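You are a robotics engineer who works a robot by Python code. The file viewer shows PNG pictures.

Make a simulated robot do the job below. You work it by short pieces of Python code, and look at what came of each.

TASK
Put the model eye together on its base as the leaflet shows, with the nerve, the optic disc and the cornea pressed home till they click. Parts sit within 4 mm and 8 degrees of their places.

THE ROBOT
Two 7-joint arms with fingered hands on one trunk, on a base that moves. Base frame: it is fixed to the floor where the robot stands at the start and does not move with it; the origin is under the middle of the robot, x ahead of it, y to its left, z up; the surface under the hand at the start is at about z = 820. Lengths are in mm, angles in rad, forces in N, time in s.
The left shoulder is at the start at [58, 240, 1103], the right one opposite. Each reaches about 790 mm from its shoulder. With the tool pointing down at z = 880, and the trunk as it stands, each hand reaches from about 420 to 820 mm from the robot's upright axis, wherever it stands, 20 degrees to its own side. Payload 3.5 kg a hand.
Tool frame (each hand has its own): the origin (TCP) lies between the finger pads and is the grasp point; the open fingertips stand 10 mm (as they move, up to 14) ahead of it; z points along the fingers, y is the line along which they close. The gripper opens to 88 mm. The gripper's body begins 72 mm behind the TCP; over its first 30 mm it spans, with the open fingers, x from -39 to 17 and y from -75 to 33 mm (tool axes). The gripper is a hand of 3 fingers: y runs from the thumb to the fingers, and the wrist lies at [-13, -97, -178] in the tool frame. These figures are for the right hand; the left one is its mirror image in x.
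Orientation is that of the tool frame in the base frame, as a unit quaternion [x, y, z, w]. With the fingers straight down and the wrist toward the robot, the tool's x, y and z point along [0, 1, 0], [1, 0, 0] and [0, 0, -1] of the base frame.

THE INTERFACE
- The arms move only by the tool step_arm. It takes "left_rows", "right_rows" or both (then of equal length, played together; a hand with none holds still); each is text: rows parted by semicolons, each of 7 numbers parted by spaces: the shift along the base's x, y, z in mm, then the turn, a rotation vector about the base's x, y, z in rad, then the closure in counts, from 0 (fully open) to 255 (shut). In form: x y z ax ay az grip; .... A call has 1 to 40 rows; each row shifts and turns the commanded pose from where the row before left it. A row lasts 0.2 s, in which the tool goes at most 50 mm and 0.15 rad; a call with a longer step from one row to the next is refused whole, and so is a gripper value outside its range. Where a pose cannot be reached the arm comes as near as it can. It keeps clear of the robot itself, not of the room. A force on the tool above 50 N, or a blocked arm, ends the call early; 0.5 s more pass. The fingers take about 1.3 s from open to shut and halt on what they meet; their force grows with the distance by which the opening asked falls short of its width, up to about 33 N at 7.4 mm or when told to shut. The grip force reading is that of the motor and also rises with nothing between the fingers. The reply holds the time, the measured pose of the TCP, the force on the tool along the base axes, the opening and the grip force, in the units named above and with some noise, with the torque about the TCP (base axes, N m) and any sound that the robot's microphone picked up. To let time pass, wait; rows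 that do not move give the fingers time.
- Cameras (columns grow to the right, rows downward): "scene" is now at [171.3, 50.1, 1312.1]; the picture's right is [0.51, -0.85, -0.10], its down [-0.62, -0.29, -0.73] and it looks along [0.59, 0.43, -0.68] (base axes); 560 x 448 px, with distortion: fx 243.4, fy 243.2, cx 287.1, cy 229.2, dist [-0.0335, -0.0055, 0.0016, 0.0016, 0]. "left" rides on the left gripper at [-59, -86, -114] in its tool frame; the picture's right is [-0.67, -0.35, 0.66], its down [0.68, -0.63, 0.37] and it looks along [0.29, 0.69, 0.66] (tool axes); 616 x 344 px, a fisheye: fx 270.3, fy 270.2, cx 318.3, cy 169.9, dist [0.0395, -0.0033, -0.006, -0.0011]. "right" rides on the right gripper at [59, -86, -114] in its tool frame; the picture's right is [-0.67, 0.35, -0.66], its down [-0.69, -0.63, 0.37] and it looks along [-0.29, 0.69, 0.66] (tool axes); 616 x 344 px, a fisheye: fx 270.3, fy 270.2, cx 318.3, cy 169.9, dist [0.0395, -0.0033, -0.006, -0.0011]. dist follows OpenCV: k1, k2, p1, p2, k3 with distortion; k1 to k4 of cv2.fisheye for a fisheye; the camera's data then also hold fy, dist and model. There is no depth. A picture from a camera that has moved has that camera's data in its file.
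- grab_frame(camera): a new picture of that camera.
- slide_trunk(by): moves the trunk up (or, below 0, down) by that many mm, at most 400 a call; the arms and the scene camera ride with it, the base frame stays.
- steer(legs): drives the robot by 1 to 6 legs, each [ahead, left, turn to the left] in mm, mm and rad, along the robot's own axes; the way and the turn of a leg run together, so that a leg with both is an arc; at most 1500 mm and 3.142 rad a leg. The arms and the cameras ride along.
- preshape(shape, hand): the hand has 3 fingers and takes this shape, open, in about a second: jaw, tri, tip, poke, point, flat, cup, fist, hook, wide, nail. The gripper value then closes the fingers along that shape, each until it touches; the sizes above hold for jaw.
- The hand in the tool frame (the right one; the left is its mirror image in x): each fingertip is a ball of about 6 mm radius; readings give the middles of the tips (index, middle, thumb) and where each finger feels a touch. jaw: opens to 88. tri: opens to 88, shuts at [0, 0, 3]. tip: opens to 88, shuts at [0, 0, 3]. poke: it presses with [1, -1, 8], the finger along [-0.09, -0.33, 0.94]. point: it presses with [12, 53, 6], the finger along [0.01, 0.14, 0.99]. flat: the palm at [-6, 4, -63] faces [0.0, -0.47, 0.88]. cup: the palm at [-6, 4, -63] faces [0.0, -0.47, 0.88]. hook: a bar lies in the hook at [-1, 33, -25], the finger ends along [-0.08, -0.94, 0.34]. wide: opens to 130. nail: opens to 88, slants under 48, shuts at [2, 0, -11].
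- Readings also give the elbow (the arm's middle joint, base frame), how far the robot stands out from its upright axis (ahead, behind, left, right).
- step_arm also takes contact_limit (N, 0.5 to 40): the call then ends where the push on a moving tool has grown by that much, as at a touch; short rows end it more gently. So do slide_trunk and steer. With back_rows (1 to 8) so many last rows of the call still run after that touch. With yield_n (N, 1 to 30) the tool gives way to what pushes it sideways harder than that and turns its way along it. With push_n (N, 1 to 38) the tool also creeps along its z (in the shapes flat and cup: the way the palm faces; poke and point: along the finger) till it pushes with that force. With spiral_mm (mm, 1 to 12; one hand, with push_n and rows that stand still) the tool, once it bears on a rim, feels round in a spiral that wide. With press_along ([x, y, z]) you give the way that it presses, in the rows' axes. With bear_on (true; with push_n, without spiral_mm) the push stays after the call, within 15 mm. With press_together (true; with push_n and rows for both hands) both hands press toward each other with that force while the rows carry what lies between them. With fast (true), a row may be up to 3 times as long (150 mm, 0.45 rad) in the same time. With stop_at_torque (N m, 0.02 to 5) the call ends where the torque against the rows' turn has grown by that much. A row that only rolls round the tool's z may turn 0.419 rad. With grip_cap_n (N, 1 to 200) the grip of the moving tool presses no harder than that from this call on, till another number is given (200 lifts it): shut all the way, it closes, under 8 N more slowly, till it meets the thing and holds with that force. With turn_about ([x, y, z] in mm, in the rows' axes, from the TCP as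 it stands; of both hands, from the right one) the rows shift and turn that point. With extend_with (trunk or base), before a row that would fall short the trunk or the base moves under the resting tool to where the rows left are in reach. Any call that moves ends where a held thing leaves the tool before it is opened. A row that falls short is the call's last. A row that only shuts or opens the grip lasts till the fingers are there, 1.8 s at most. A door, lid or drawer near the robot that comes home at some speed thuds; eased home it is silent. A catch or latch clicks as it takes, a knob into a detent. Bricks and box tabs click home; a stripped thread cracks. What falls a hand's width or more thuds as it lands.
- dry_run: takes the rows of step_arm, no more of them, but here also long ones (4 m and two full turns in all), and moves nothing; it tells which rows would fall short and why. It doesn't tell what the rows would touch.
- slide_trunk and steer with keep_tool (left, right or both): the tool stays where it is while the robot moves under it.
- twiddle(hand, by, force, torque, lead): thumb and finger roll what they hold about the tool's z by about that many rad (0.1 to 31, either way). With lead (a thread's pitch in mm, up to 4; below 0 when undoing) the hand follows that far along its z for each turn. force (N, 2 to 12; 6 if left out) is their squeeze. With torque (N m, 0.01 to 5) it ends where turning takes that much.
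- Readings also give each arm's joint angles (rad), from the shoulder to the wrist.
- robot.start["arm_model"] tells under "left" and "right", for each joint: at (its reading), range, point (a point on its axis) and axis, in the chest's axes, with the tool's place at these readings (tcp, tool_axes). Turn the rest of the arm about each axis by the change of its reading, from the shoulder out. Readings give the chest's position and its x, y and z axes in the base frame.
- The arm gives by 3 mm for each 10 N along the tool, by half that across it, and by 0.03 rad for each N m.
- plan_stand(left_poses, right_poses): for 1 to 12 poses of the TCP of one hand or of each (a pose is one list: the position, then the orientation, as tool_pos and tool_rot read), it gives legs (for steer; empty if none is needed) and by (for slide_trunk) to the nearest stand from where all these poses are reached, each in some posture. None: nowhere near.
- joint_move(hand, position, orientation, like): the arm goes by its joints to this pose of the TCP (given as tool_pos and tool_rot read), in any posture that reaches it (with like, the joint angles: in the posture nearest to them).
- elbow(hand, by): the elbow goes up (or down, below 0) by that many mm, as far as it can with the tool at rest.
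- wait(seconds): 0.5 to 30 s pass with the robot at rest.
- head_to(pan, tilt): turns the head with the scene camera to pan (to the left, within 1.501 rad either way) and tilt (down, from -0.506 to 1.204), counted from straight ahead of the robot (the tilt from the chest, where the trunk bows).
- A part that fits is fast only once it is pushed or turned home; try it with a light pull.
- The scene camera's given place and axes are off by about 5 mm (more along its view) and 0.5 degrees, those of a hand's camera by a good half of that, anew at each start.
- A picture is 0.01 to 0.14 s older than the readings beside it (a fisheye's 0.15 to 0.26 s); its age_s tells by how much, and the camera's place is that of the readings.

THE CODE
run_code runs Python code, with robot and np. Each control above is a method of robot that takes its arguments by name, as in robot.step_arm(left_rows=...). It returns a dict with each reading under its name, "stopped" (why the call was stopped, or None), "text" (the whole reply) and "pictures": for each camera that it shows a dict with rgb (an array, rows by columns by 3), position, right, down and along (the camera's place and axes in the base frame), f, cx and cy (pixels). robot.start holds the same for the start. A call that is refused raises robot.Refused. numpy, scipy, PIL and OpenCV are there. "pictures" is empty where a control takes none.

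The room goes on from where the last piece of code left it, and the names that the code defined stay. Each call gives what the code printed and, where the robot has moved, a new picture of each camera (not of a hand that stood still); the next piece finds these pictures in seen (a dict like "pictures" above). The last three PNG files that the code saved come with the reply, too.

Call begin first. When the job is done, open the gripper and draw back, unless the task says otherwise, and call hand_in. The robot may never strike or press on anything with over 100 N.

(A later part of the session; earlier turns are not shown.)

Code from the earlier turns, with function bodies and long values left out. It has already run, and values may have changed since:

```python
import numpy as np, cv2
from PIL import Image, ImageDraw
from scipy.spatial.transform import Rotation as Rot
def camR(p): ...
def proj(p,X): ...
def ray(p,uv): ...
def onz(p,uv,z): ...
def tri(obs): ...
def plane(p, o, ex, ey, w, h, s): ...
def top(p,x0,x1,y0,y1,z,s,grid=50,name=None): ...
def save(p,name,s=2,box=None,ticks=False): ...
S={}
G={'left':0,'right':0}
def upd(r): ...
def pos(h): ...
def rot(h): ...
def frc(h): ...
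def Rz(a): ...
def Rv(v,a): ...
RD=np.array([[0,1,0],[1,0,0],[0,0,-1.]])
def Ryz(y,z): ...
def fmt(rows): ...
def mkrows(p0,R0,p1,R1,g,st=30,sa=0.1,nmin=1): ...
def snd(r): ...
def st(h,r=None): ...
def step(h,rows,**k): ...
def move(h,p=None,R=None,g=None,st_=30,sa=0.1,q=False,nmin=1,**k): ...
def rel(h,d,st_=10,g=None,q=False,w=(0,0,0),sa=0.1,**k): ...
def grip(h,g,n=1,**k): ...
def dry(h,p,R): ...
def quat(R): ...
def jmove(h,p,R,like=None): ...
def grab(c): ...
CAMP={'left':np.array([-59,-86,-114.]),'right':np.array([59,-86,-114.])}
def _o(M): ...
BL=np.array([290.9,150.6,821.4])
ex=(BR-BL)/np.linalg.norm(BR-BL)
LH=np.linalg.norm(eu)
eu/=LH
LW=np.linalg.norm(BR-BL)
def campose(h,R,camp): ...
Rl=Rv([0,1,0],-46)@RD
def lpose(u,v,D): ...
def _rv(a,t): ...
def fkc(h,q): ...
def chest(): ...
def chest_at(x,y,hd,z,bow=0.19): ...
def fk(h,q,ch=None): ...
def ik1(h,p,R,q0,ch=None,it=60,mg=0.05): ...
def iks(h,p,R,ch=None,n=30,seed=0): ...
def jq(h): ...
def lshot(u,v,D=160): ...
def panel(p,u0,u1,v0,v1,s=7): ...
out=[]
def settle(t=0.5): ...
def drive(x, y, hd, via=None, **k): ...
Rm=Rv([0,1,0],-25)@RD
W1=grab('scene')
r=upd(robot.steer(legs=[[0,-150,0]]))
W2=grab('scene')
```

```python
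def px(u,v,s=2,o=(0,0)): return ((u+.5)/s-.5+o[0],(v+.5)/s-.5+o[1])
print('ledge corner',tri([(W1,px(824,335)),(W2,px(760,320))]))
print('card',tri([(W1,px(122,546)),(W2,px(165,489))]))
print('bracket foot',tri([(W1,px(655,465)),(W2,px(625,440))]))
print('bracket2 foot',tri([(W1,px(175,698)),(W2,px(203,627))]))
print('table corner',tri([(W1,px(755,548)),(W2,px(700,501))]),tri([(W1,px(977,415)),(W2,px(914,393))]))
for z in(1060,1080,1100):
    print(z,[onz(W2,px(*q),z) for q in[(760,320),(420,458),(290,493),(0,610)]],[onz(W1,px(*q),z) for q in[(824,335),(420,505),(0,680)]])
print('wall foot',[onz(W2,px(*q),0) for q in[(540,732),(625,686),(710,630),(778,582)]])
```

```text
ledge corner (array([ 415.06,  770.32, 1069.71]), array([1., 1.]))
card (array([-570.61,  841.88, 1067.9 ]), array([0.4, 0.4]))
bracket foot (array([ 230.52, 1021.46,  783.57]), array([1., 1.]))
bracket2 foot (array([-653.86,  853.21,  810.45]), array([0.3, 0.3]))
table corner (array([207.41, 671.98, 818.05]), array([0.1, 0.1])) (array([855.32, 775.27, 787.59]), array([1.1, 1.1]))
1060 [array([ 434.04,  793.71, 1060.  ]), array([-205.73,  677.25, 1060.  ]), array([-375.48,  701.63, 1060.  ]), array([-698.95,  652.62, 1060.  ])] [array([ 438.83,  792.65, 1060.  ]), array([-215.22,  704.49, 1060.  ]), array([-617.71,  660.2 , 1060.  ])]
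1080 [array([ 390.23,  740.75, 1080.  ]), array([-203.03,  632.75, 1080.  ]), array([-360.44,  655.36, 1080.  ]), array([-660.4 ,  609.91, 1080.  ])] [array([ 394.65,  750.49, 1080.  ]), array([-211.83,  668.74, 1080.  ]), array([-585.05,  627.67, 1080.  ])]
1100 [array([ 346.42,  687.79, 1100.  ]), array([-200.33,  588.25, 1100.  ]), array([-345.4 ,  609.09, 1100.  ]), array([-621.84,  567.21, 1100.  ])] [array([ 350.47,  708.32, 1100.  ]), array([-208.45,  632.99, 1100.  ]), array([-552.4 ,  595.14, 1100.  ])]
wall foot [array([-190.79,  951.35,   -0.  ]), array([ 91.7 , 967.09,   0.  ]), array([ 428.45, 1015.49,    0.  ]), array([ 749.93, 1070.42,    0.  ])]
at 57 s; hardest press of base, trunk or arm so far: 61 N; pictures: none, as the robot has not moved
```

```python
lib4=r'''
TA=0.157
RT=Rz(np.degrees(TA))
def uv(X): return np.asarray(X,float)@RT
def xy(U): return np.asarray(U,float)@RT.T
def _box(P,lo,hi): return np.linalg.norm(np.maximum(0,np.maximum(np.array(lo)-P,P-np.array(hi))),axis=-1)
def envd(X):
    U=uv(X); d={}
    d['ledge']=_box(U,[-2000,685,1020],[540,1200,1070])
    d['lwall']=935-U[:,1]; d['bwall']=900-U[:,0]
    L=X-BL; a=np.clip(L@ex,0,LW); b=np.clip(L@eu,0,LH); d['leaf']=np.linalg.norm(L-a[:,None]*ex-b[:,None]*eu,axis=1)
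    d['table']=_box(U,[305,-375,740],[905,635,820])
    return d
def armpts(h,q,ch=None):
    p,R,pts=fk(h,q,ch); sx=1 if h=='right' else -1
    X=[];r=[]
    for t in np.linspace(0,1,6): X.append(pts[1]+(pts[3]-pts[1])*t); r.append(68)
    for t in np.linspace(0,1,7)[1:]: X.append(pts[3]+(pts[5]-pts[3])*t); r.append(52)
    X.append(pts[6]); r.append(48)
    X.append(p+R@np.array([-10*sx,-45,-110])); r.append(42)
    X.append(p+R@(CAMP[h]+np.array([5*sx,-10,-10]))); r.append(32)
    return np.array(X),np.array(r)
def clear(h,q=None,ch=None):
    X,r=armpts(h,jq(h) if q is None else q,ch)
    return {k:int((v-r).min()) for k,v in envd(X).items()}
def where():
    x,y,H=S['robot x, y, heading']; print('robot uv',uv([x,y,0])[:2],'hd %.1f'%np.degrees(H-TA),'chest',S['chest position'],S['chest axes'][2],'out',S['stands out'],'trunk',S['trunk travel left (down, up)'])
    for h in('left','right'): print(h,'uv',uv(pos(h)),'elb',uv(S[h+'_elbow']),jq(h),clear(h))
def settle(t=0.5): return upd(robot.wait(seconds=t))
def trunk(by,**k):
    r=upd(robot.slide_trunk(by=float(by),**k)); print('trunk',r['stopped'],S['chest position'],S['chest axes'][2],S['trunk travel left (down, up)']); return r
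'''
open('lib4.py','w').write(lib4); exec(lib4)
settle(); where()
for by in(130,130,-260): trunk(by); print(pos('left'),pos('right'),S['stands out'])
print(robot.plan_stand(left_poses=[[660,575,900]+quat(Rz(20)@RD)])['text'])
```

```text
robot uv [-296.19   20.16] hd -8.8 chest [-268.5, -23.1, 1108.3] [0.1904, 0.001, 0.9817] out [513.0, 232.0, 605.0, 577.0] trunk [-187.0, 268.0]
left uv [ 102.26  415.72 1149.9 ] elb [-181.45  550.54 1138.1 ] [-0.5   1.55  1.46  2.01  2.44 -2.04  1.06] {'ledge': 85, 'lwall': 317, 'bwall': 801, 'leaf': 504, 'table': 467}
right uv [ 154.38 -309.04 1133.3 ] elb [-204.13 -507.32 1211.1 ] [ 1.66  1.72 -0.98  2.35  1.48 -1.41  1.63] {'ledge': 841, 'lwall': 1090, 'bwall': 794, 'leaf': 363, 'table': 421}
trunk None [-309.4, -23.4, 1240.6] [0.0537, 0.0007, 0.9986] [-317.0, 138.0]
[  36.2  427.  1279.7] [ 200.8 -279.8 1261.5] [513.0, 232.0, 604.0, 565.0]
trunk None [-325.7, -22.7, 1372.8] [0.0014, 0.0006, 1.0] [-447.0, 8.0]
[  34.9  427.2 1410. ] [ 201.  -280.6 1391.9] [513.0, 232.0, 603.0, 563.0]
trunk None [-268.1, -23.9, 1109.0] [0.1882, 0.0012, 0.9821] [-187.0, 268.0]
[  33.8  427.2 1151.9] [ 199.7 -280.3 1133.2] [512.0, 232.0, 605.0, 574.0]
legs: [[375.0, 150.0, 0.0]]
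by: 0.0
at 65 s; hardest press of base, trunk or arm so far: 61 N; pictures: scene
```

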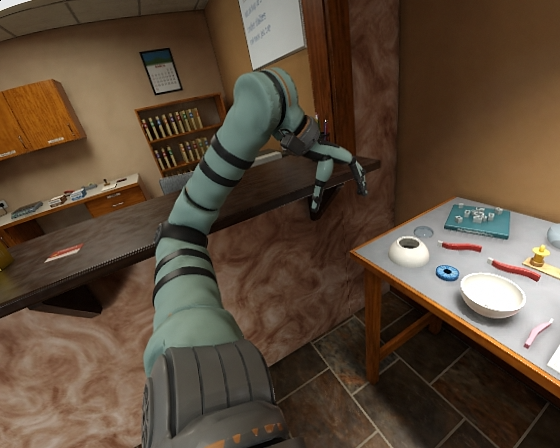

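```python
R1=Rz(75)@RD
for m,q,e in iks('right',[150,-250,1130],R1)[:6]: print(round(m,2),q,e)
print(dry('right',[150,-250,1130],R1))
x,y,_=xy([80,120,0]); ch=chest_at(x,y,TA,1108)
for yaw in(-40,0,27,60):
    print(yaw)
    for m,q,e in iks('left',[660,575,900],Rz(yaw)@RD,ch)[:5]: print('  ',round(m,2),q,uv(e),clear('left',q,ch))
```

```text
0.67 [ 2.    1.6  -1.37  1.85 -1.21  1.47  2.12] [ -86.85 -511.96 1236.35]
0.66 [ 2.15  1.6  -1.57  1.85 -1.15  1.42  2.09] [ -92.9  -508.91 1249.26]
0.41 [ 2.56  1.57 -2.07  1.84 -0.97  1.31  2.01] [-107.42 -496.11 1284.13]
0.26 [-0.89  2.26  1.45  1.67 -1.1   1.45  2.01] [-103.2  -493.27 1250.18]
0.25 [ 2.6  -0.06  2.13  1.84  0.35  2.61 -0.25] [ -16.28 -103.95 1307.68]
0.21 [ 2.59 -0.07  2.12  1.84 -0.6  -2.65 -1.21] [ -14.27 -102.67 1304.22]
every row is in reach
right fingertips at the last pose, as now bent (base frame): [[146.0, -254.0, 1178.0], [157.0, -259.0, 1178.0], [139.0, -232.0, 1146.0]]
-40
   0.84 [ 1.55  1.09 -1.53  0.87 -1.07  1.12  1.84] [ 404.56  540.65 1126.82] {'ledge': 87, 'lwall': 326, 'bwall': 138, 'leaf': 298, 'table': 148}
   0.84 [ 1.51  1.09 -1.43  0.87 -1.17  1.15  1.86] [ 403.49  542.26 1119.44] {'ledge': 83, 'lwall': 324, 'bwall': 138, 'leaf': 298, 'table': 148}
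   0.82 [ 1.21  0.94 -0.59  0.86  2.04 -1.5  -0.42] [ 401.84  533.8  1051.93] {'ledge': 83, 'lwall': 333, 'bwall': 138, 'leaf': 294, 'table': 147}
   0.82 [ 1.14  0.67  0.08  0.85  1.58 -1.87 -0.34] [ 415.37  488.6  1006.55] {'ledge': 115, 'lwall': 336, 'bwall': 138, 'leaf': 276, 'table': 118}
   0.69 [ 1.31  0.34  0.92  0.86  0.86 -2.17 -0.51] [ 445.54  406.94 1010.63] {'ledge': 142, 'lwall': 336, 'bwall': 138, 'leaf': 227, 'table': 122}
0
   1.23 [ 1.    0.91 -0.37  1.28  1.38 -1.46  0.55] [ 374.95  546.49 1006.67] {'ledge': 71, 'lwall': 320, 'bwall': 159, 'leaf': 297, 'table': 118}
   1.23 [ 1.05  0.99 -0.53  1.28  1.45 -1.36  0.57] [ 372.93  558.58 1027.8 ] {'ledge': 58, 'lwall': 308, 'bwall': 159, 'leaf': 300, 'table': 139}
   1.22 [ 1.31  1.18 -1.08  1.3   1.64 -1.03  0.58] [ 373.33  574.34 1097.01] {'ledge': 45, 'lwall': 292, 'bwall': 159, 'leaf': 299, 'table': 147}
   0.69 [ 1.06  0.28  0.55  1.28  0.77 -1.93  0.19] [410.85 403.89 941.94] {'ledge': 166, 'lwall': 390, 'bwall': 159, 'leaf': 224, 'table': 53}
   0.48 [ 1.24  0.08  0.97  1.29  0.38 -1.91 -0.12] [431.4  337.78 969.4 ] {'ledge': 168, 'lwall': 390, 'bwall': 159, 'leaf': 169, 'table': 81}
27
   1.15 [ 1.05  0.91 -0.5   1.36  1.18 -1.63  1.23] [ 382.16  541.64 1013.09] {'ledge': 75, 'lwall': 325, 'bwall': 162, 'leaf': 296, 'table': 125}
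   0.71 [ 1.78  1.17 -1.85  1.38  1.52 -0.93  1.4 ] [ 394.48  543.71 1178.49] {'ledge': 110, 'lwall': 323, 'bwall': 162, 'leaf': 299, 'table': 148}
   0.7 [ 1.01  0.3   0.35  1.36  0.56 -1.91  0.74] [402.1  406.9  930.53] {'ledge': 200, 'lwall': 430, 'bwall': 162, 'leaf': 227, 'table': 42}
   0.4 [ 1.2  -0.    0.86  1.37  0.06 -1.77  0.3 ] [420.95 315.76 955.38] {'ledge': 208, 'lwall': 429, 'bwall': 162, 'leaf': 146, 'table': 67}
   0.4 [ 1.21 -0.01  0.87  1.37  0.05 -1.76  0.3 ] [421.25 315.03 956.06] {'ledge': 208, 'lwall': 429, 'bwall': 162, 'leaf': 146, 'table': 68}
60
   0.94 [ 1.48  1.01 -1.27  1.27  1.46 -1.7   2.06] [ 415.39  526.06 1107.7 ] {'ledge': 95, 'lwall': 340, 'bwall': 137, 'leaf': 294, 'table': 147}
   0.38 [ 1.97  0.94 -2.18  1.26 -2.02  1.18 -1.75] [ 427.84  480.56 1206.41] {'ledge': 177, 'lwall': 386, 'bwall': 136, 'leaf': 290, 'table': 147}
   0.38 [ 1.23 -0.02  0.76  1.26 -0.3  -1.78  0.97] [423.96 304.91 963.69] {'ledge': 254, 'lwall': 456, 'bwall': 136, 'leaf': 136, 'table': 75}
   0.36 [ 1.25 -0.04  0.81  1.26 -0.35 -1.75  0.94] [424.71 298.86 967.18] {'ledge': 254, 'lwall': 456, 'bwall': 136, 'leaf': 129, 'table': 79}
   0.21 [ 1.54 -0.19  1.38  1.27 -0.89 -1.37  0.62] [ 433.82  242.71 1027.56] {'ledge': 254, 'lwall': 456, 'bwall': 137, 'leaf': 71, 'table': 139}
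at 65 s; hardest press of base, trunk or arm so far: 61 N; pictures: scene
```

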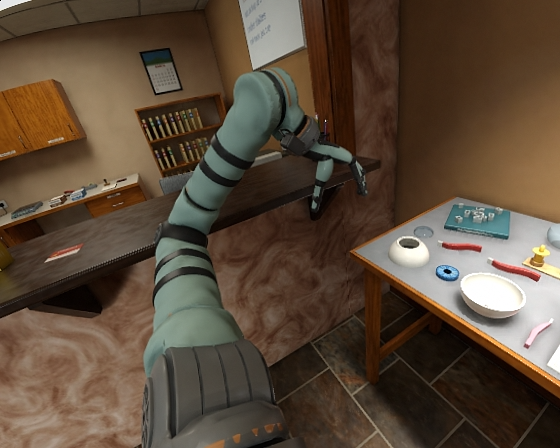

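```python
move('right',[150,-250,1130],R1); settle(); A1=grab('right')
move('right',[100,-330,1100],Rz(110)@Rv([0,1,0],10)@RD); settle(); A2=grab('right')
save(A1,'a.png',2,ticks=True); save(A2,'b.png',2,ticks=True); where()
```

```text
err 2.7mm 0.2deg right p=[ 152.2 -248.6 1129.5] F=[0.6 0.  0.1] T=[-0.02  0.   -0.02] open=0.0 ff=0.0
err 63.7mm 23.4deg right p=[ 134.4 -279.5 1118. ] F=[ 0.4  0.3 -0.6] T=[ 0.01 -0.04  0.  ] open=0.0 ff=0.0
robot uv [-296.29   20.17] hd -8.8 chest [-266.2, -24.7, 1107.5] [0.1914, 0.0012, 0.9815] out [490.0, 232.0, 605.0, 565.0] trunk [-187.0, 268.0]
left uv [ 102.89  415.22 1149.7 ] elb [-170.53  549.83 1134.5 ] [-0.38  1.55  1.38  2.01  2.46 -2.12  1.11] {'ledge': 82, 'lwall': 319, 'bwall': 799, 'leaf': 500, 'table': 465}
right uv [  88.86 -296.95 1118.3 ] elb [-134.11 -501.19 1149.3 ] [ 1.31  1.42 -0.46  1.8   2.86 -2.02  0.04] {'ledge': 844, 'lwall': 1093, 'bwall': 765, 'leaf': 351, 'table': 424}
at 71 s; hardest press of base, trunk or arm so far: 61 N; pictures: scene, right, a.png, b.png
```

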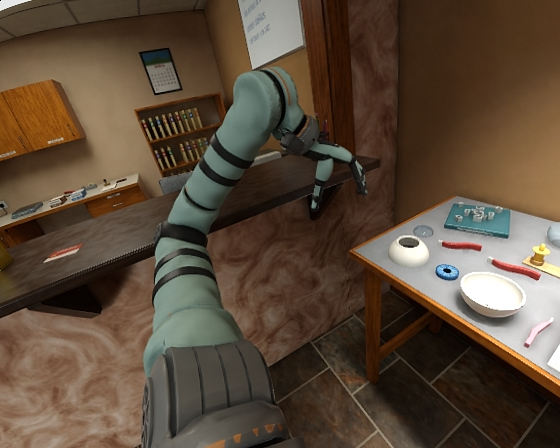

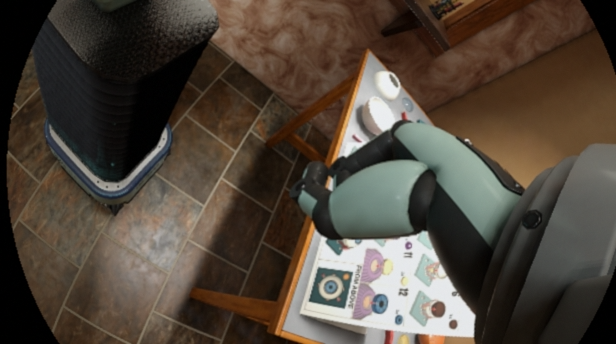

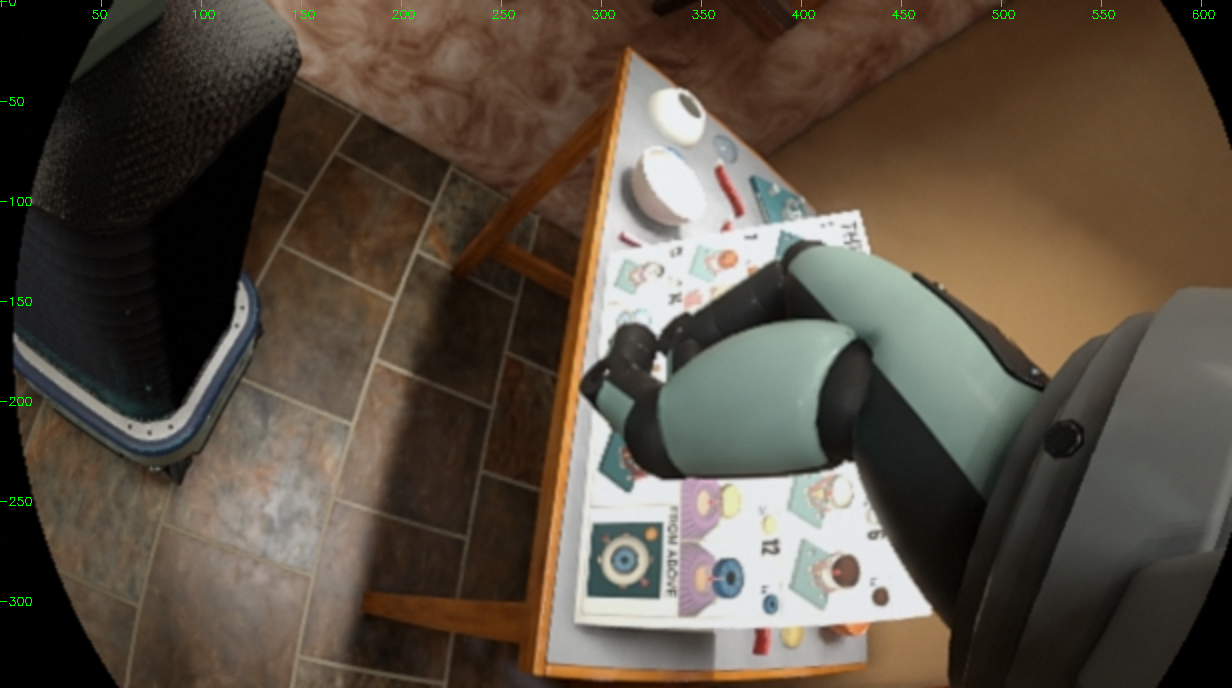

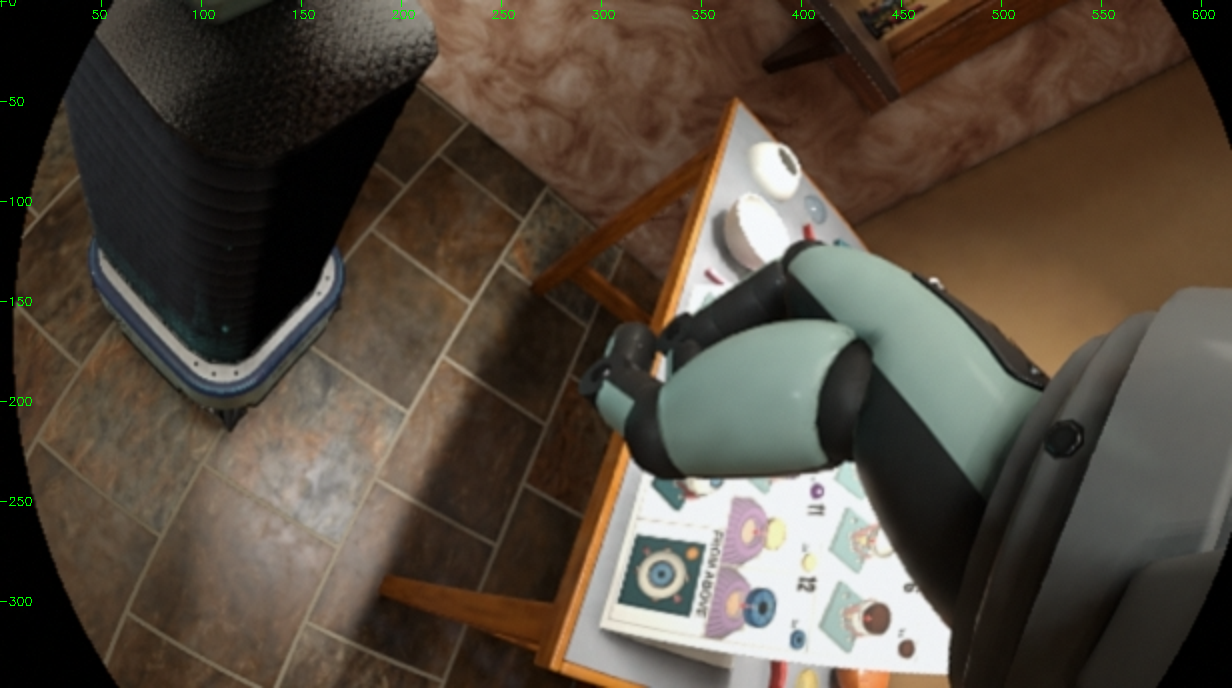

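```python
o=np.array(S['robot x, y, heading'][:2]+[0])
for a,b in[((140,228),(255,160)),((300,58),(437,48)),((180,486),(232,431)),((150,390),(226,329)),((150,432),(236,373))]:
    X,r=tri([(A1,px(*a)),(A2,px(*b))]); print(X-o,r)
for z in(700,750,800,850): print(z,[onz(A2,px(*q),z)-o for q in[(255,160),(330,125),(425,70)]])
```

```text
[ 174.6  -109.77  830.12] [4.6 4.6]
[184.34 106.67 866.74] [0.1 0.1]
[ 244.72 -205.63  269.86] [1. 1.]
[ 176.05 -139.03  487.13] [0.6 0.6]
[ 271.73 -228.39  765.56] [7.3 7.3]
700 [array([106.86, -39.5 , 700.  ]), array([123.73,  66.13, 700.  ]), array([125.77, 250.88, 700.  ])]
750 [array([131.  , -66.64, 750.  ]), array([146.31,  29.15, 750.  ]), array([148.16, 196.68, 750.  ])]
800 [array([155.15, -93.79, 800.  ]), array([168.88,  -7.84, 800.  ]), array([170.54, 142.48, 800.  ])]
850 [array([ 179.3 , -120.93,  850.  ]), array([191.45, -44.83, 850.  ]), array([192.92,  88.28, 850.  ])]
at 71 s; hardest press of base, trunk or arm so far: 61 N; pictures: none, as the robot has not moved
```

```python
def rob(p):
    x,y,H=S['robot x, y, heading']; return Rz(np.degrees(H))@np.array(p,float)+np.array([x,y,0])
def robR(R): return Rz(np.degrees(S['robot x, y, heading'][2]))@R
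pR=rob([360,-130,1190]); pL=rob([430,260,1060])
for m,q,e in iks('right',pR,robR(RD))[:6]: print('R',round(m,2),q,e)
for m,q,e in iks('left',pL,robR(RD),n=50)[:10]: print('L',round(m,2),q,e)
```

```text
R 0.29 [ 2.05  1.18 -0.77  2.23 -2.37  2.48 -2.58] [  -1.36 -433.76 1262.17]
R 0.29 [ 2.09  1.21 -0.82  2.23 -2.3   2.41 -2.54] [  -8.61 -437.01 1268.56]
R 0.28 [ 2.34  1.31 -1.14  2.24  2.53 -2.09  2.19] [ -49.44 -447.61 1302.65]
R 0.27 [ 2.    1.15 -0.71  2.22 -2.47  2.59 -2.66] [   8.12 -428.93 1253.44]
R 0.26 [ 2.    1.14 -0.7   2.22 -2.48  2.6  -2.66] [   8.77 -428.66 1252.7 ]
R 0.14 [ 2.04  1.18 -0.76  2.22  2.72 -2.5   2.51] [  -0.09 -433.19 1260.98]
L 0.28 [-0.85  2.09  1.4   2.23  1.89 -1.41  1.5 ] [-145.69  469.51 1235.31]
L 0.27 [-0.6   2.11  1.15  2.24  1.91 -1.36  1.48] [-149.96  465.79 1245.88]
L 0.27 [-0.56  2.11  1.11  2.24  1.91 -1.35  1.48] [-150.7   465.1  1247.65]
L 0.27 [-0.53  2.11  1.07  2.24  1.91 -1.34  1.48] [-151.35  464.45 1249.27]
L 0.17 [ 1.03  1.43 -0.24  2.34  2.06 -2.08  1.77] [ -77.64  482.14 1118.06]
L 0.17 [ 1.05  1.46 -0.27  2.34 -2.45  2.03 -2.75] [ -83.06  484.29 1127.04]
L 0.17 [ 1.06  1.48 -0.3   2.34 -2.42  1.99 -2.72] [ -85.71  485.12 1132.39]
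L 0.17 [ 1.09  1.52 -0.34  2.34  2.02 -1.94  1.72] [ -90.39  486.28 1141.81]
L 0.16 [ 1.18  1.59 -0.47  2.35 -2.29  1.82 -2.61] [-101.77  487.83 1162.87]
L 0.16 [ 1.3   1.66 -0.62  2.36 -2.23  1.72 -2.56] [-110.99  487.36 1181.35]
at 71 s; hardest press of base, trunk or arm so far: 61 N; pictures: none, as the robot has not moved
```

```python
pR=rob([430,-150,1220]); pL=rob([540,250,1060])
sR=iks('right',pR,robR(RD)); sL=iks('left',pL,robR(RD),n=50)
for m,q,e in sR[:6]: print('R',round(m,2),q,e)
for m,q,e in sL[:8]: print('L',round(m,2),q,e)
qL,e=ik1('left',pL,robR(RD),[1.3,1.18,-1.08,1.8,1.64,-1.03,1.0]); print(qL,e)
qR,e=ik1('right',pR,robR(RD),[2.417,0.78,-1.258,2.087,-2.094,2.037,-1.962]); print(qR,e)
jmove('right',pR,robR(RD),like=qR)
jmove('left',pL,robR(RD),like=qL)
settle(); where()
```

```text
R 0.43 [ 2.53  1.33 -1.5   1.98  2.38 -1.85  1.78] [ -70.03 -444.07 1323.45]
R 0.34 [ 2.2   1.27 -1.07  1.98 -2.21  2.16 -2.67] [ -27.03 -443.78 1283.77]
R 0.32 [ 2.17  1.26 -1.03  1.98 -2.24  2.2  -2.68] [ -23.13 -443.03 1280.05]
R 0.13 [ 2.    1.17 -0.78  1.97 -2.52  2.48 -2.87] [   6.29 -433.13 1250.8 ]
R 0.1 [ 1.98  1.15 -0.75  1.97 -2.57  2.52 -2.9 ] [   9.99 -431.2  1247.09]
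R 0.05 [-0.73  2.51  1.78  1.81 -2.05  1.97 -2.67] [ -71.24 -433.21 1294.3 ]
L 0.57 [ 1.23  1.15 -0.44  1.94  1.84 -2.11  1.56] [  -5.68  432.98 1092.08]
L 0.57 [ 1.28  1.22 -0.54  1.95  1.83 -2.    1.54] [ -13.02  440.33 1111.19]
L 0.54 [ 1.16  1.02 -0.29  1.94  1.86 -2.32  1.62] [   7.53  414.49 1059.08]
L 0.26 [ 1.46  1.36 -0.83  1.96 -2.41  1.75 -2.74] [ -29.64  449.72 1156.78]
L 0.26 [ 1.46  1.36 -0.82  1.96 -2.41  1.75 -2.74] [ -29.56  449.69 1156.57]
L 0.25 [ 1.44  1.35 -0.8   1.95 -2.42  1.77 -2.76] [ -28.2   449.31 1152.67]
L 0.18 [ 2.64  1.33 -2.39  1.95 -1.79  0.92 -2.35] [ -76.85  398.43 1320.35]
L 0.17 [-0.81  2.4   1.19  1.8   1.9  -1.17  1.26] [ -78.56  414.47 1262.97]
[ 1.67  1.43 -1.11  1.96  1.81 -1.58  1.44] 0.00039552850988667674
[ 2.38  1.31 -1.31  1.98 -2.04  1.98 -2.58] 0.0008426705622503107
right p=[ 135.2 -172.9 1220.6] F=[ 0.   0.5 -0.4] T=[-0.02 -0.03  0.01] open=0.0 ff=0.0
[2.393, 1.326, -1.321, 1.983, -2.028, 1.967, -2.585] [-57.6, -442.7, 1308.2]
left p=[ 243.9  225.1 1060.6] F=[-0.4 -0.7 -0.1] T=[0.01 0.02 0.01] open=87.6 ff=0.1
[1.63, 1.415, -1.073, 1.969, 1.801, -1.597, 1.461] [-39.4, 452.2, 1191.6]
robot uv [-296.29   20.17] hd -8.8 chest [-268.7, -23.6, 1112.7] [0.185, 0.0011, 0.9827] out [606.0, 232.0, 542.0, 485.0] trunk [-192.0, 263.0]
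left uv [ 276.    184.21 1060.6 ] elb [  31.79  452.8  1191.6 ] [ 1.63  1.42 -1.07  1.97  1.8  -1.6   1.46] {'ledge': 195, 'lwall': 415, 'bwall': 628, 'leaf': 216, 'table': 318}
right uv [ 105.37 -194.57 1219.7 ] elb [-124.07 -430.7  1308.8 ] [ 2.36  1.33 -1.3   2.   -2.04  1.97 -2.57] {'ledge': 816, 'lwall': 1020, 'bwall': 801, 'leaf': 426, 'table': 526}
at 80 s; hardest press of base, trunk or arm so far: 61 N; pictures: scene, right, left
```

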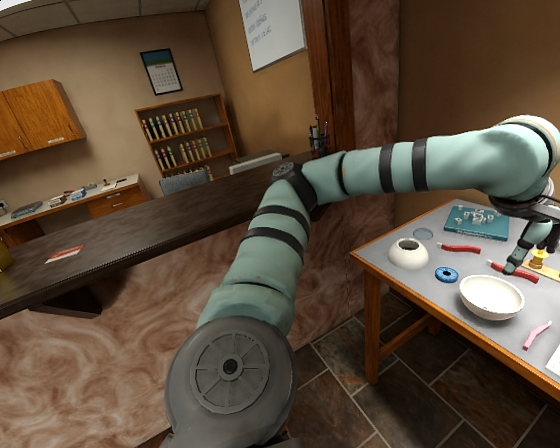

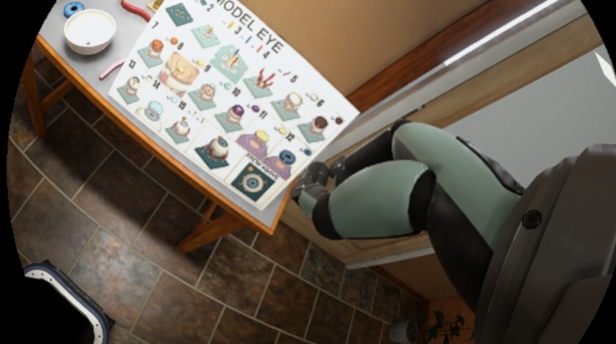

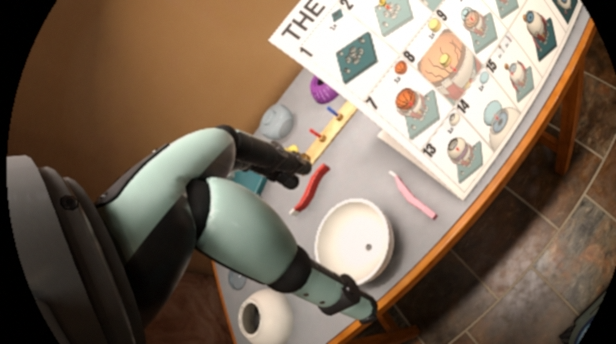

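```python
lib5=r'''
def bodyd(u,v,hd):
    # hd relative to table frame (deg); distance of column and skirt to table top, legs, walls
    R=Rz(hd)[:2,:2]; t=np.linspace(-1,1,15)
    def rim(a,b,c): return np.array([[a,b*s] for s in t]+[[-c,b*s] for s in t]+[[a*s,b] for s in t]+[[a*s,-b] for s in t])@R.T+[u,v]
    col=rim(192,135,190); sk=rim(240,215,240)
    d={'col':int(_box(col,[305,-375],[905,635]).min())}
    d['legs']=int(min(_box(sk,[a-35,b-35],[a+35,b+35]).min() for a in(360,850) for b in(-320,580)))
    d['wall']=int(min((900-sk[:,0]).min(),(935-sk[:,1]).min()))
    return d
def pose_now():
    x,y,H=S['robot x, y, heading']; u,v,_=uv([x,y,0]); return np.array([u,v,np.degrees(H-TA)])
def path_clear(a,b):
    x,y,H=S['robot x, y, heading']; cp,cR=chest(); R0=Rz(np.degrees(H)); cl=R0.T@(cp-[x,y,0]); Rl_=R0.T@cR; m={}
    for t in np.linspace(0,1,21):
        u,v,hd=a+(b-a)*t; R=Rz(hd+np.degrees(TA)); ch=(xy([u,v,0])+R@cl,R@Rl_)
        for h in('left','right'):
            for k,d in clear(h,None,ch).items(): m[h[0]+k]=min(m.get(h[0]+k,9999),d)
        for k,d in bodyd(u,v,hd).items(): m[k]=min(m.get(k,9999),d)
    return m
def go(u=None,v=None,hd=None,mn=20,test=False,**k):
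    a=pose_now(); b=np.array([a[0] if u is None else u,a[1] if v is None else v,a[2] if hd is None else hd],float)
    segs=[]
    if abs(b[2]-a[2])>0.3: segs.append((a,np.array([a[0],a[1],b[2]])))
    if np.linalg.norm(b[:2]-a[:2])>2: segs.append((np.array([a[0],a[1],b[2]]),b))
    for s,e in segs:
        m=path_clear(s,e); low={k_:d for k_,d in m.items() if d<80}; print('way',e,low)
        if min(m.values())<mn: raise Exception('too tight')
    if test: return
    if abs(b[2]-a[2])>0.3:
        r=upd(robot.steer(legs=[[0,0,float(np.radians(b[2]-a[2]))]],**k))
        if r['stopped']: raise Exception(r['stopped'])
    a=pose_now(); d=Rz(a[2])[:2,:2].T@(b[:2]-a[:2])
    if np.linalg.norm(d)>4:
        r=upd(robot.steer(legs=[[float(d[0]),float(d[1]),0]],**k))
        if r['stopped']: raise Exception(r['stopped'])
    print('at',pose_now())
'''
open('lib5.py','w').write(lib5); exec(lib5)
upd(robot.head_to(pan=0.4,tilt=0.7))
go(hd=0); go(v=110); go(u=20)
settle(); where()
```

```text
way [-296.19   20.16    0.  ] {}
at [-295.56   20.97    0.4 ]
way [-295.56  110.      0.4 ] {}
at [-297.85  115.19    0.4 ]
way [ 20.   115.19   0.4 ] {}
at [ 17.71 114.44   0.4 ]
robot uv [ 17.51 114.47] hd 0.4 chest [30.2, 118.7, 1112.2] [0.1824, 0.0312, 0.9827] out [606.0, 258.0, 542.0, 485.0] trunk [-192.0, 263.0]
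left uv [ 558.    364.13 1059.4 ] elb [ 272.6   591.25 1192.6 ] [ 1.63  1.42 -1.07  1.97  1.8  -1.6   1.46] {'ledge': 87, 'lwall': 278, 'bwall': 347, 'leaf': 186, 'table': 287}
right uv [ 451.28  -35.6  1219.1 ] elb [ 264.3  -309.23 1311.2 ] [ 2.36  1.33 -1.3   2.   -2.04  1.97 -2.58] {'ledge': 683, 'lwall': 878, 'bwall': 452, 'leaf': 205, 'table': 304}
at 88 s; hardest press of base, trunk or arm so far: 61 N; pictures: scene, right, left
```

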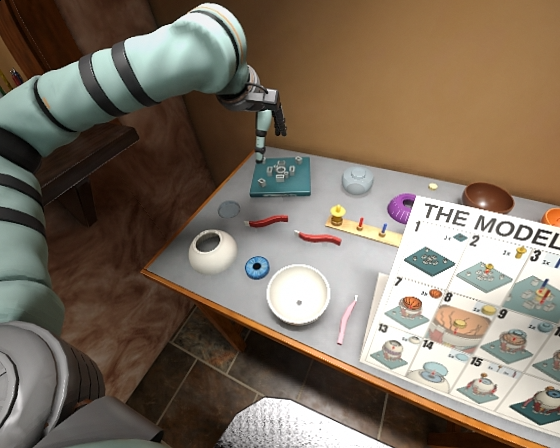

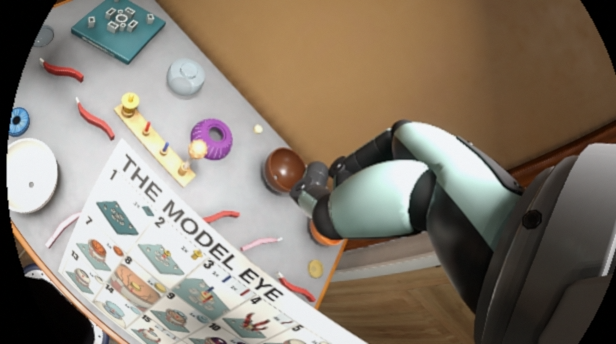

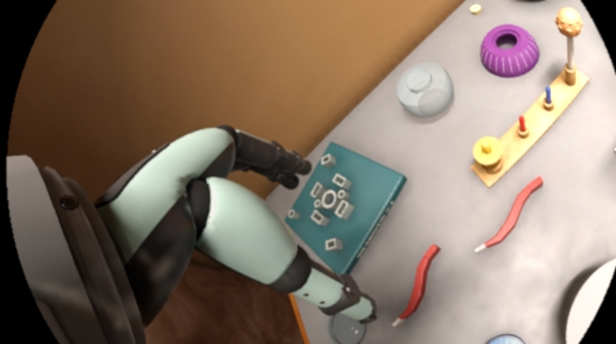

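```python
go(u=78,v=110,contact_limit=10)
upd(robot.head_to(pan=0,tilt=1.2)); p=grab('scene')
top(p,100,500,-100,400,820,2,name='a.png'); where()
upd(robot.head_to(pan=0.5,tilt=0.55));
```

```text
way [ 78.  110.    0.4] {'col': 34}
at [ 83.07 109.66   0.52]
robot uv [ 82.97 109.68] hd 0.5 chest [89.6, 125.0, 1112.5] [0.1824, 0.0312, 0.9827] out [606.0, 250.0, 542.0, 485.0] trunk [-192.0, 263.0]
left uv [ 618.7   361.31 1059.5 ] elb [ 331.39  584.68 1190.  ] [ 1.63  1.42 -1.07  1.97  1.8  -1.59  1.46] {'ledge': 89, 'lwall': 281, 'bwall': 287, 'leaf': 191, 'table': 265}
right uv [ 511.65  -39.28 1219.2 ] elb [ 325.37 -312.92 1308.5 ] [ 2.36  1.33 -1.3   2.   -2.04  1.97 -2.57] {'ledge': 686, 'lwall': 881, 'bwall': 393, 'leaf': 178, 'table': 276}
at 93 s; hardest press of base, trunk or arm so far: 61 N; pictures: scene, right, left, a.png
```

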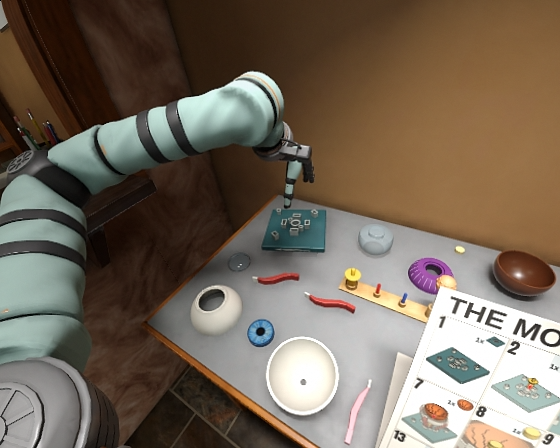

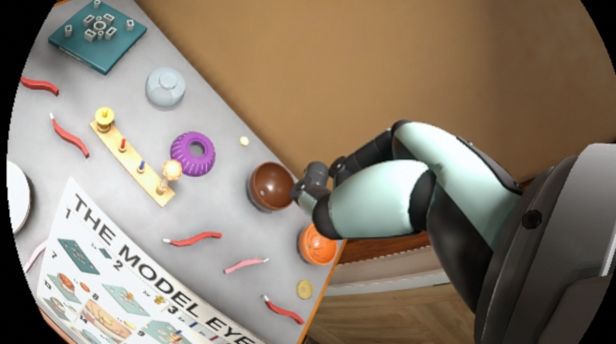

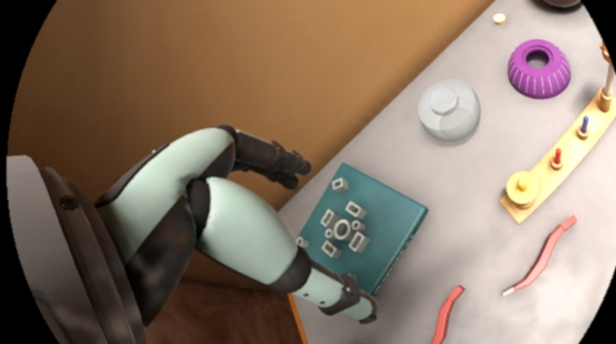

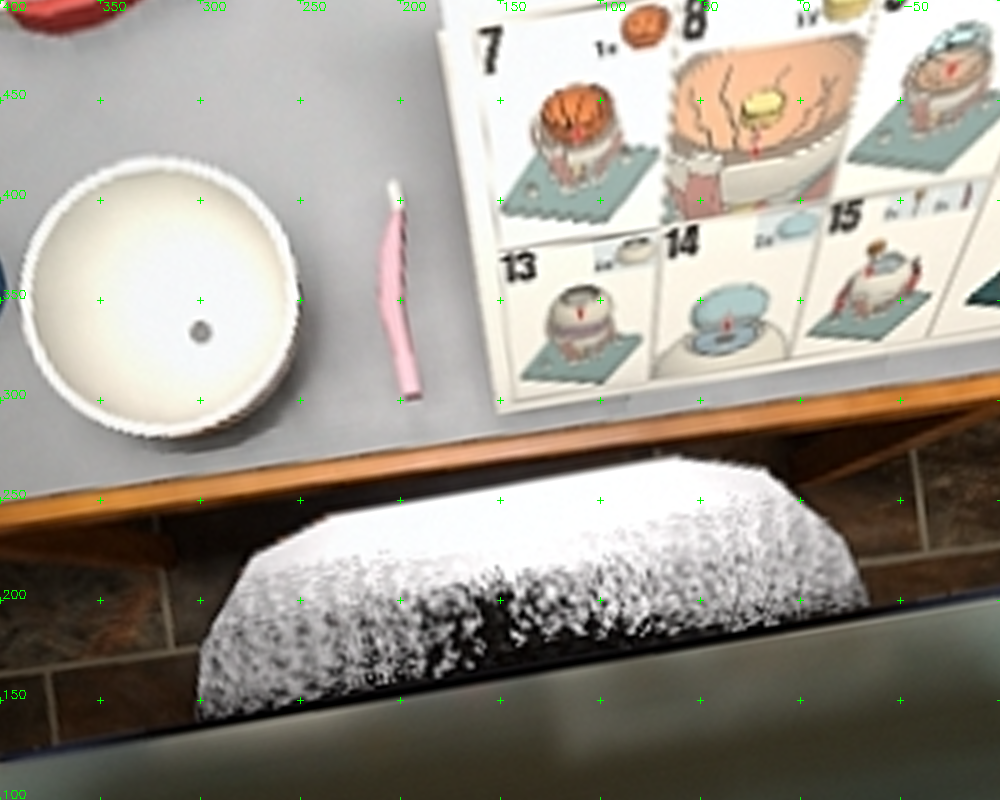

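```python
lib6=r'''
def perr(h,p,R): return np.array(p)-pos(h),Rot.from_matrix(R@rot(h).T).as_rotvec()
def fix(h,p,R=None,tol=0.5,n=3,**k):
    R=rot(h) if R is None else R
    for i in range(n):
        d,w=perr(h,p,R)
        if np.linalg.norm(d)<tol and np.linalg.norm(w)<0.006: break
        if np.linalg.norm(d)>15 or np.linalg.norm(w)>0.1: print('fix: far off',d,w); break
        r=step(h,[list(d)+list(w)+[G[h]],[0]*6+[G[h]]],**k)
        if r['stopped']: st(h,r); break
def gm(h,p=None,R=None,g=None,st_=25,sa=0.08,ch=5,mn=12,exact=True,q=False,force=False,**k):
    p=pos(h) if p is None else np.array(p,float); R=rot(h) if R is None else R; g=G[h] if g is None else g
    rows=mkrows(pos(h),rot(h),p,R,g,st_,sa)
    t=dry(h,p,R)
    if not t.startswith('every row') and not force: raise Exception('dry: '+t)
    for i in range(0,len(rows),ch):
        q0=jq(h)
        r=step(h,rows[i:i+ch]+([[0]*6+[g]] if i+ch>=len(rows) else []),**k)
        if r['stopped']: st(h,r); raise Exception('stopped')
        c=clear(h)
        if min(c.values())<mn: print(c); raise Exception('near')
        if np.abs(jq(h)-q0).max()>1.0: print('big joint change',q0,jq(h))
    if exact: fix(h,p,R)
    d,w=perr(h,p,R)
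    if not q or np.linalg.norm(d)>2: print('err %.1f mm %.1f deg'%(np.linalg.norm(d),np.degrees(np.linalg.norm(w))),'q',jq(h),'clr',min(clear(h).items(),key=lambda x:x[1]),end=' '); st(h)
def shot(c,n=1):
    settle(0.5); p=grab(c)
    if n>1:
        a=p['rgb'].astype(np.float32)
        for i in range(n-1): a+=grab(c)['rgb']
        p['rgb']=(a/n).round().astype(np.uint8)
    return p
def TR(yaw,pitch=0,roll=0):
    # yaw about z from base x; pitch>0 tips the fingers forward; roll>0 tips them to the left
    return Rz(yaw)@Rv([0,1,0],-pitch)@Rv([1,0,0],roll)@RD
def shape(h,s):
    r=upd(robot.preshape(shape=s,hand=h)); G[h]=0; print(s,S[h+'_opening'],S[h+'_fingertips']); return r
'''
open('lib6.py','w').write(lib6); exec(lib6)
shape('left','fist')
BC=np.array([660,575,850.])
V=[]
def view(h,tgt,az,el,D,R):
    c=np.array(tgt)+D*np.array([-np.cos(np.radians(el))*np.cos(np.radians(az)),-np.cos(np.radians(el))*np.sin(np.radians(az)),np.sin(np.radians(el))])
    return campose(h,R,c)
for az,el,D,R in[(20,65,200,TR(27,10)),(70,60,200,TR(60,5)),(-20,60,200,TR(-15,10))]:
    t=view('left',BC,az,el,D,R); print(t,dry('left',t,R)[:150])
```

```text
fist 0.0 [[-3.7, -4.6, -46.0], [7.8, -5.7, -45.8], [-17.8, 18.5, -16.8]]
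[646.89 646.1  933.93] every row is in reach
left fingertips at the last pose, as now bent (base frame): [[637.0, 637.0, 979.0], [631.0, 647.0, 977.0], [669.0, 637.0, 954.0]
[622.51 593.33 917.13] every row is in reach
left fingertips at the last pose, as now bent (base frame): [[622.0, 584.0, 963.0], [611.0, 589.0, 961.0], [646.0, 599.0, 936.0]
[682.23 639.15 925.87] every row is in reach
left fingertips at the last pose, as now bent (base frame): [[669.0, 639.0, 971.0], [671.0, 650.0, 969.0], [692.0, 618.0, 945.0]
at 95 s; hardest press of base, trunk or arm so far: 61 N; pictures: scene, left
```

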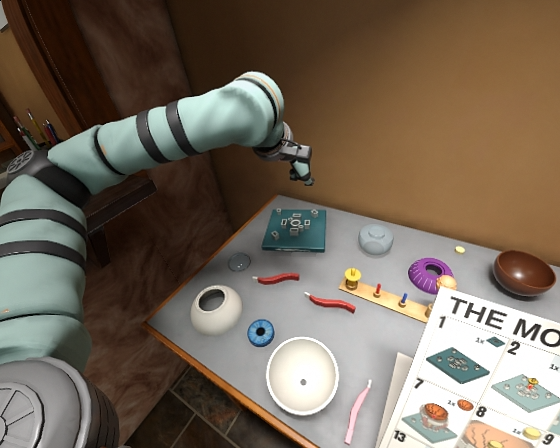

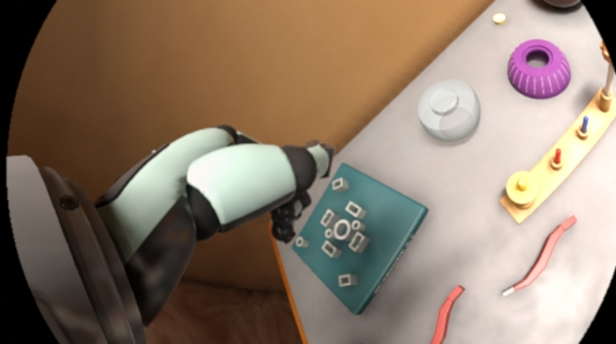

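```python
for az,el,D,R in[(20,70,190,TR(27,5)),(65,65,190,TR(65,5)),(-25,65,190,TR(-20,5))]:
    gm('left',view('left',BC,az,el,D,R),R); V.append(shot('left',3))
for p,n in zip(V,'abc'): top(p,530,790,445,705,855,4,grid=20,name=n+'.png')
```

```text
err 1.0 mm 0.6 deg q [ 1.3   1.24 -1.09  1.29  1.37 -1.1   1.1 ] clr ('ledge', 47) left p=[657.8 649.4 921.8] F=[-1.5 -0.1 -0.4] T=[ 0.01  0.01 -0.01] open=0.0 ff=0.2
err 1.5 mm 0.1 deg q [ 1.41  1.2  -1.22  1.51  1.42 -1.8   2.22] clr ('ledge', 65) left p=[613.  613.3 917.5] F=[0.8 0.2 0.4] T=[0.01 0.   0.01] open=0.0 ff=0.0
err 3.1 mm 0.1 deg q [ 1.36  0.93 -0.83  0.55  2.1  -1.21 -0.45] clr ('ledge', 90) left p=[698.3 630.8 913.4] F=[ 0.  -1.2  0.3] T=[-0.01 -0.03  0.01] open=0.0 ff=0.1
at 113 s; hardest press of base, trunk or arm so far: 61 N; pictures: scene, left, a.png, b.png, c.png
```

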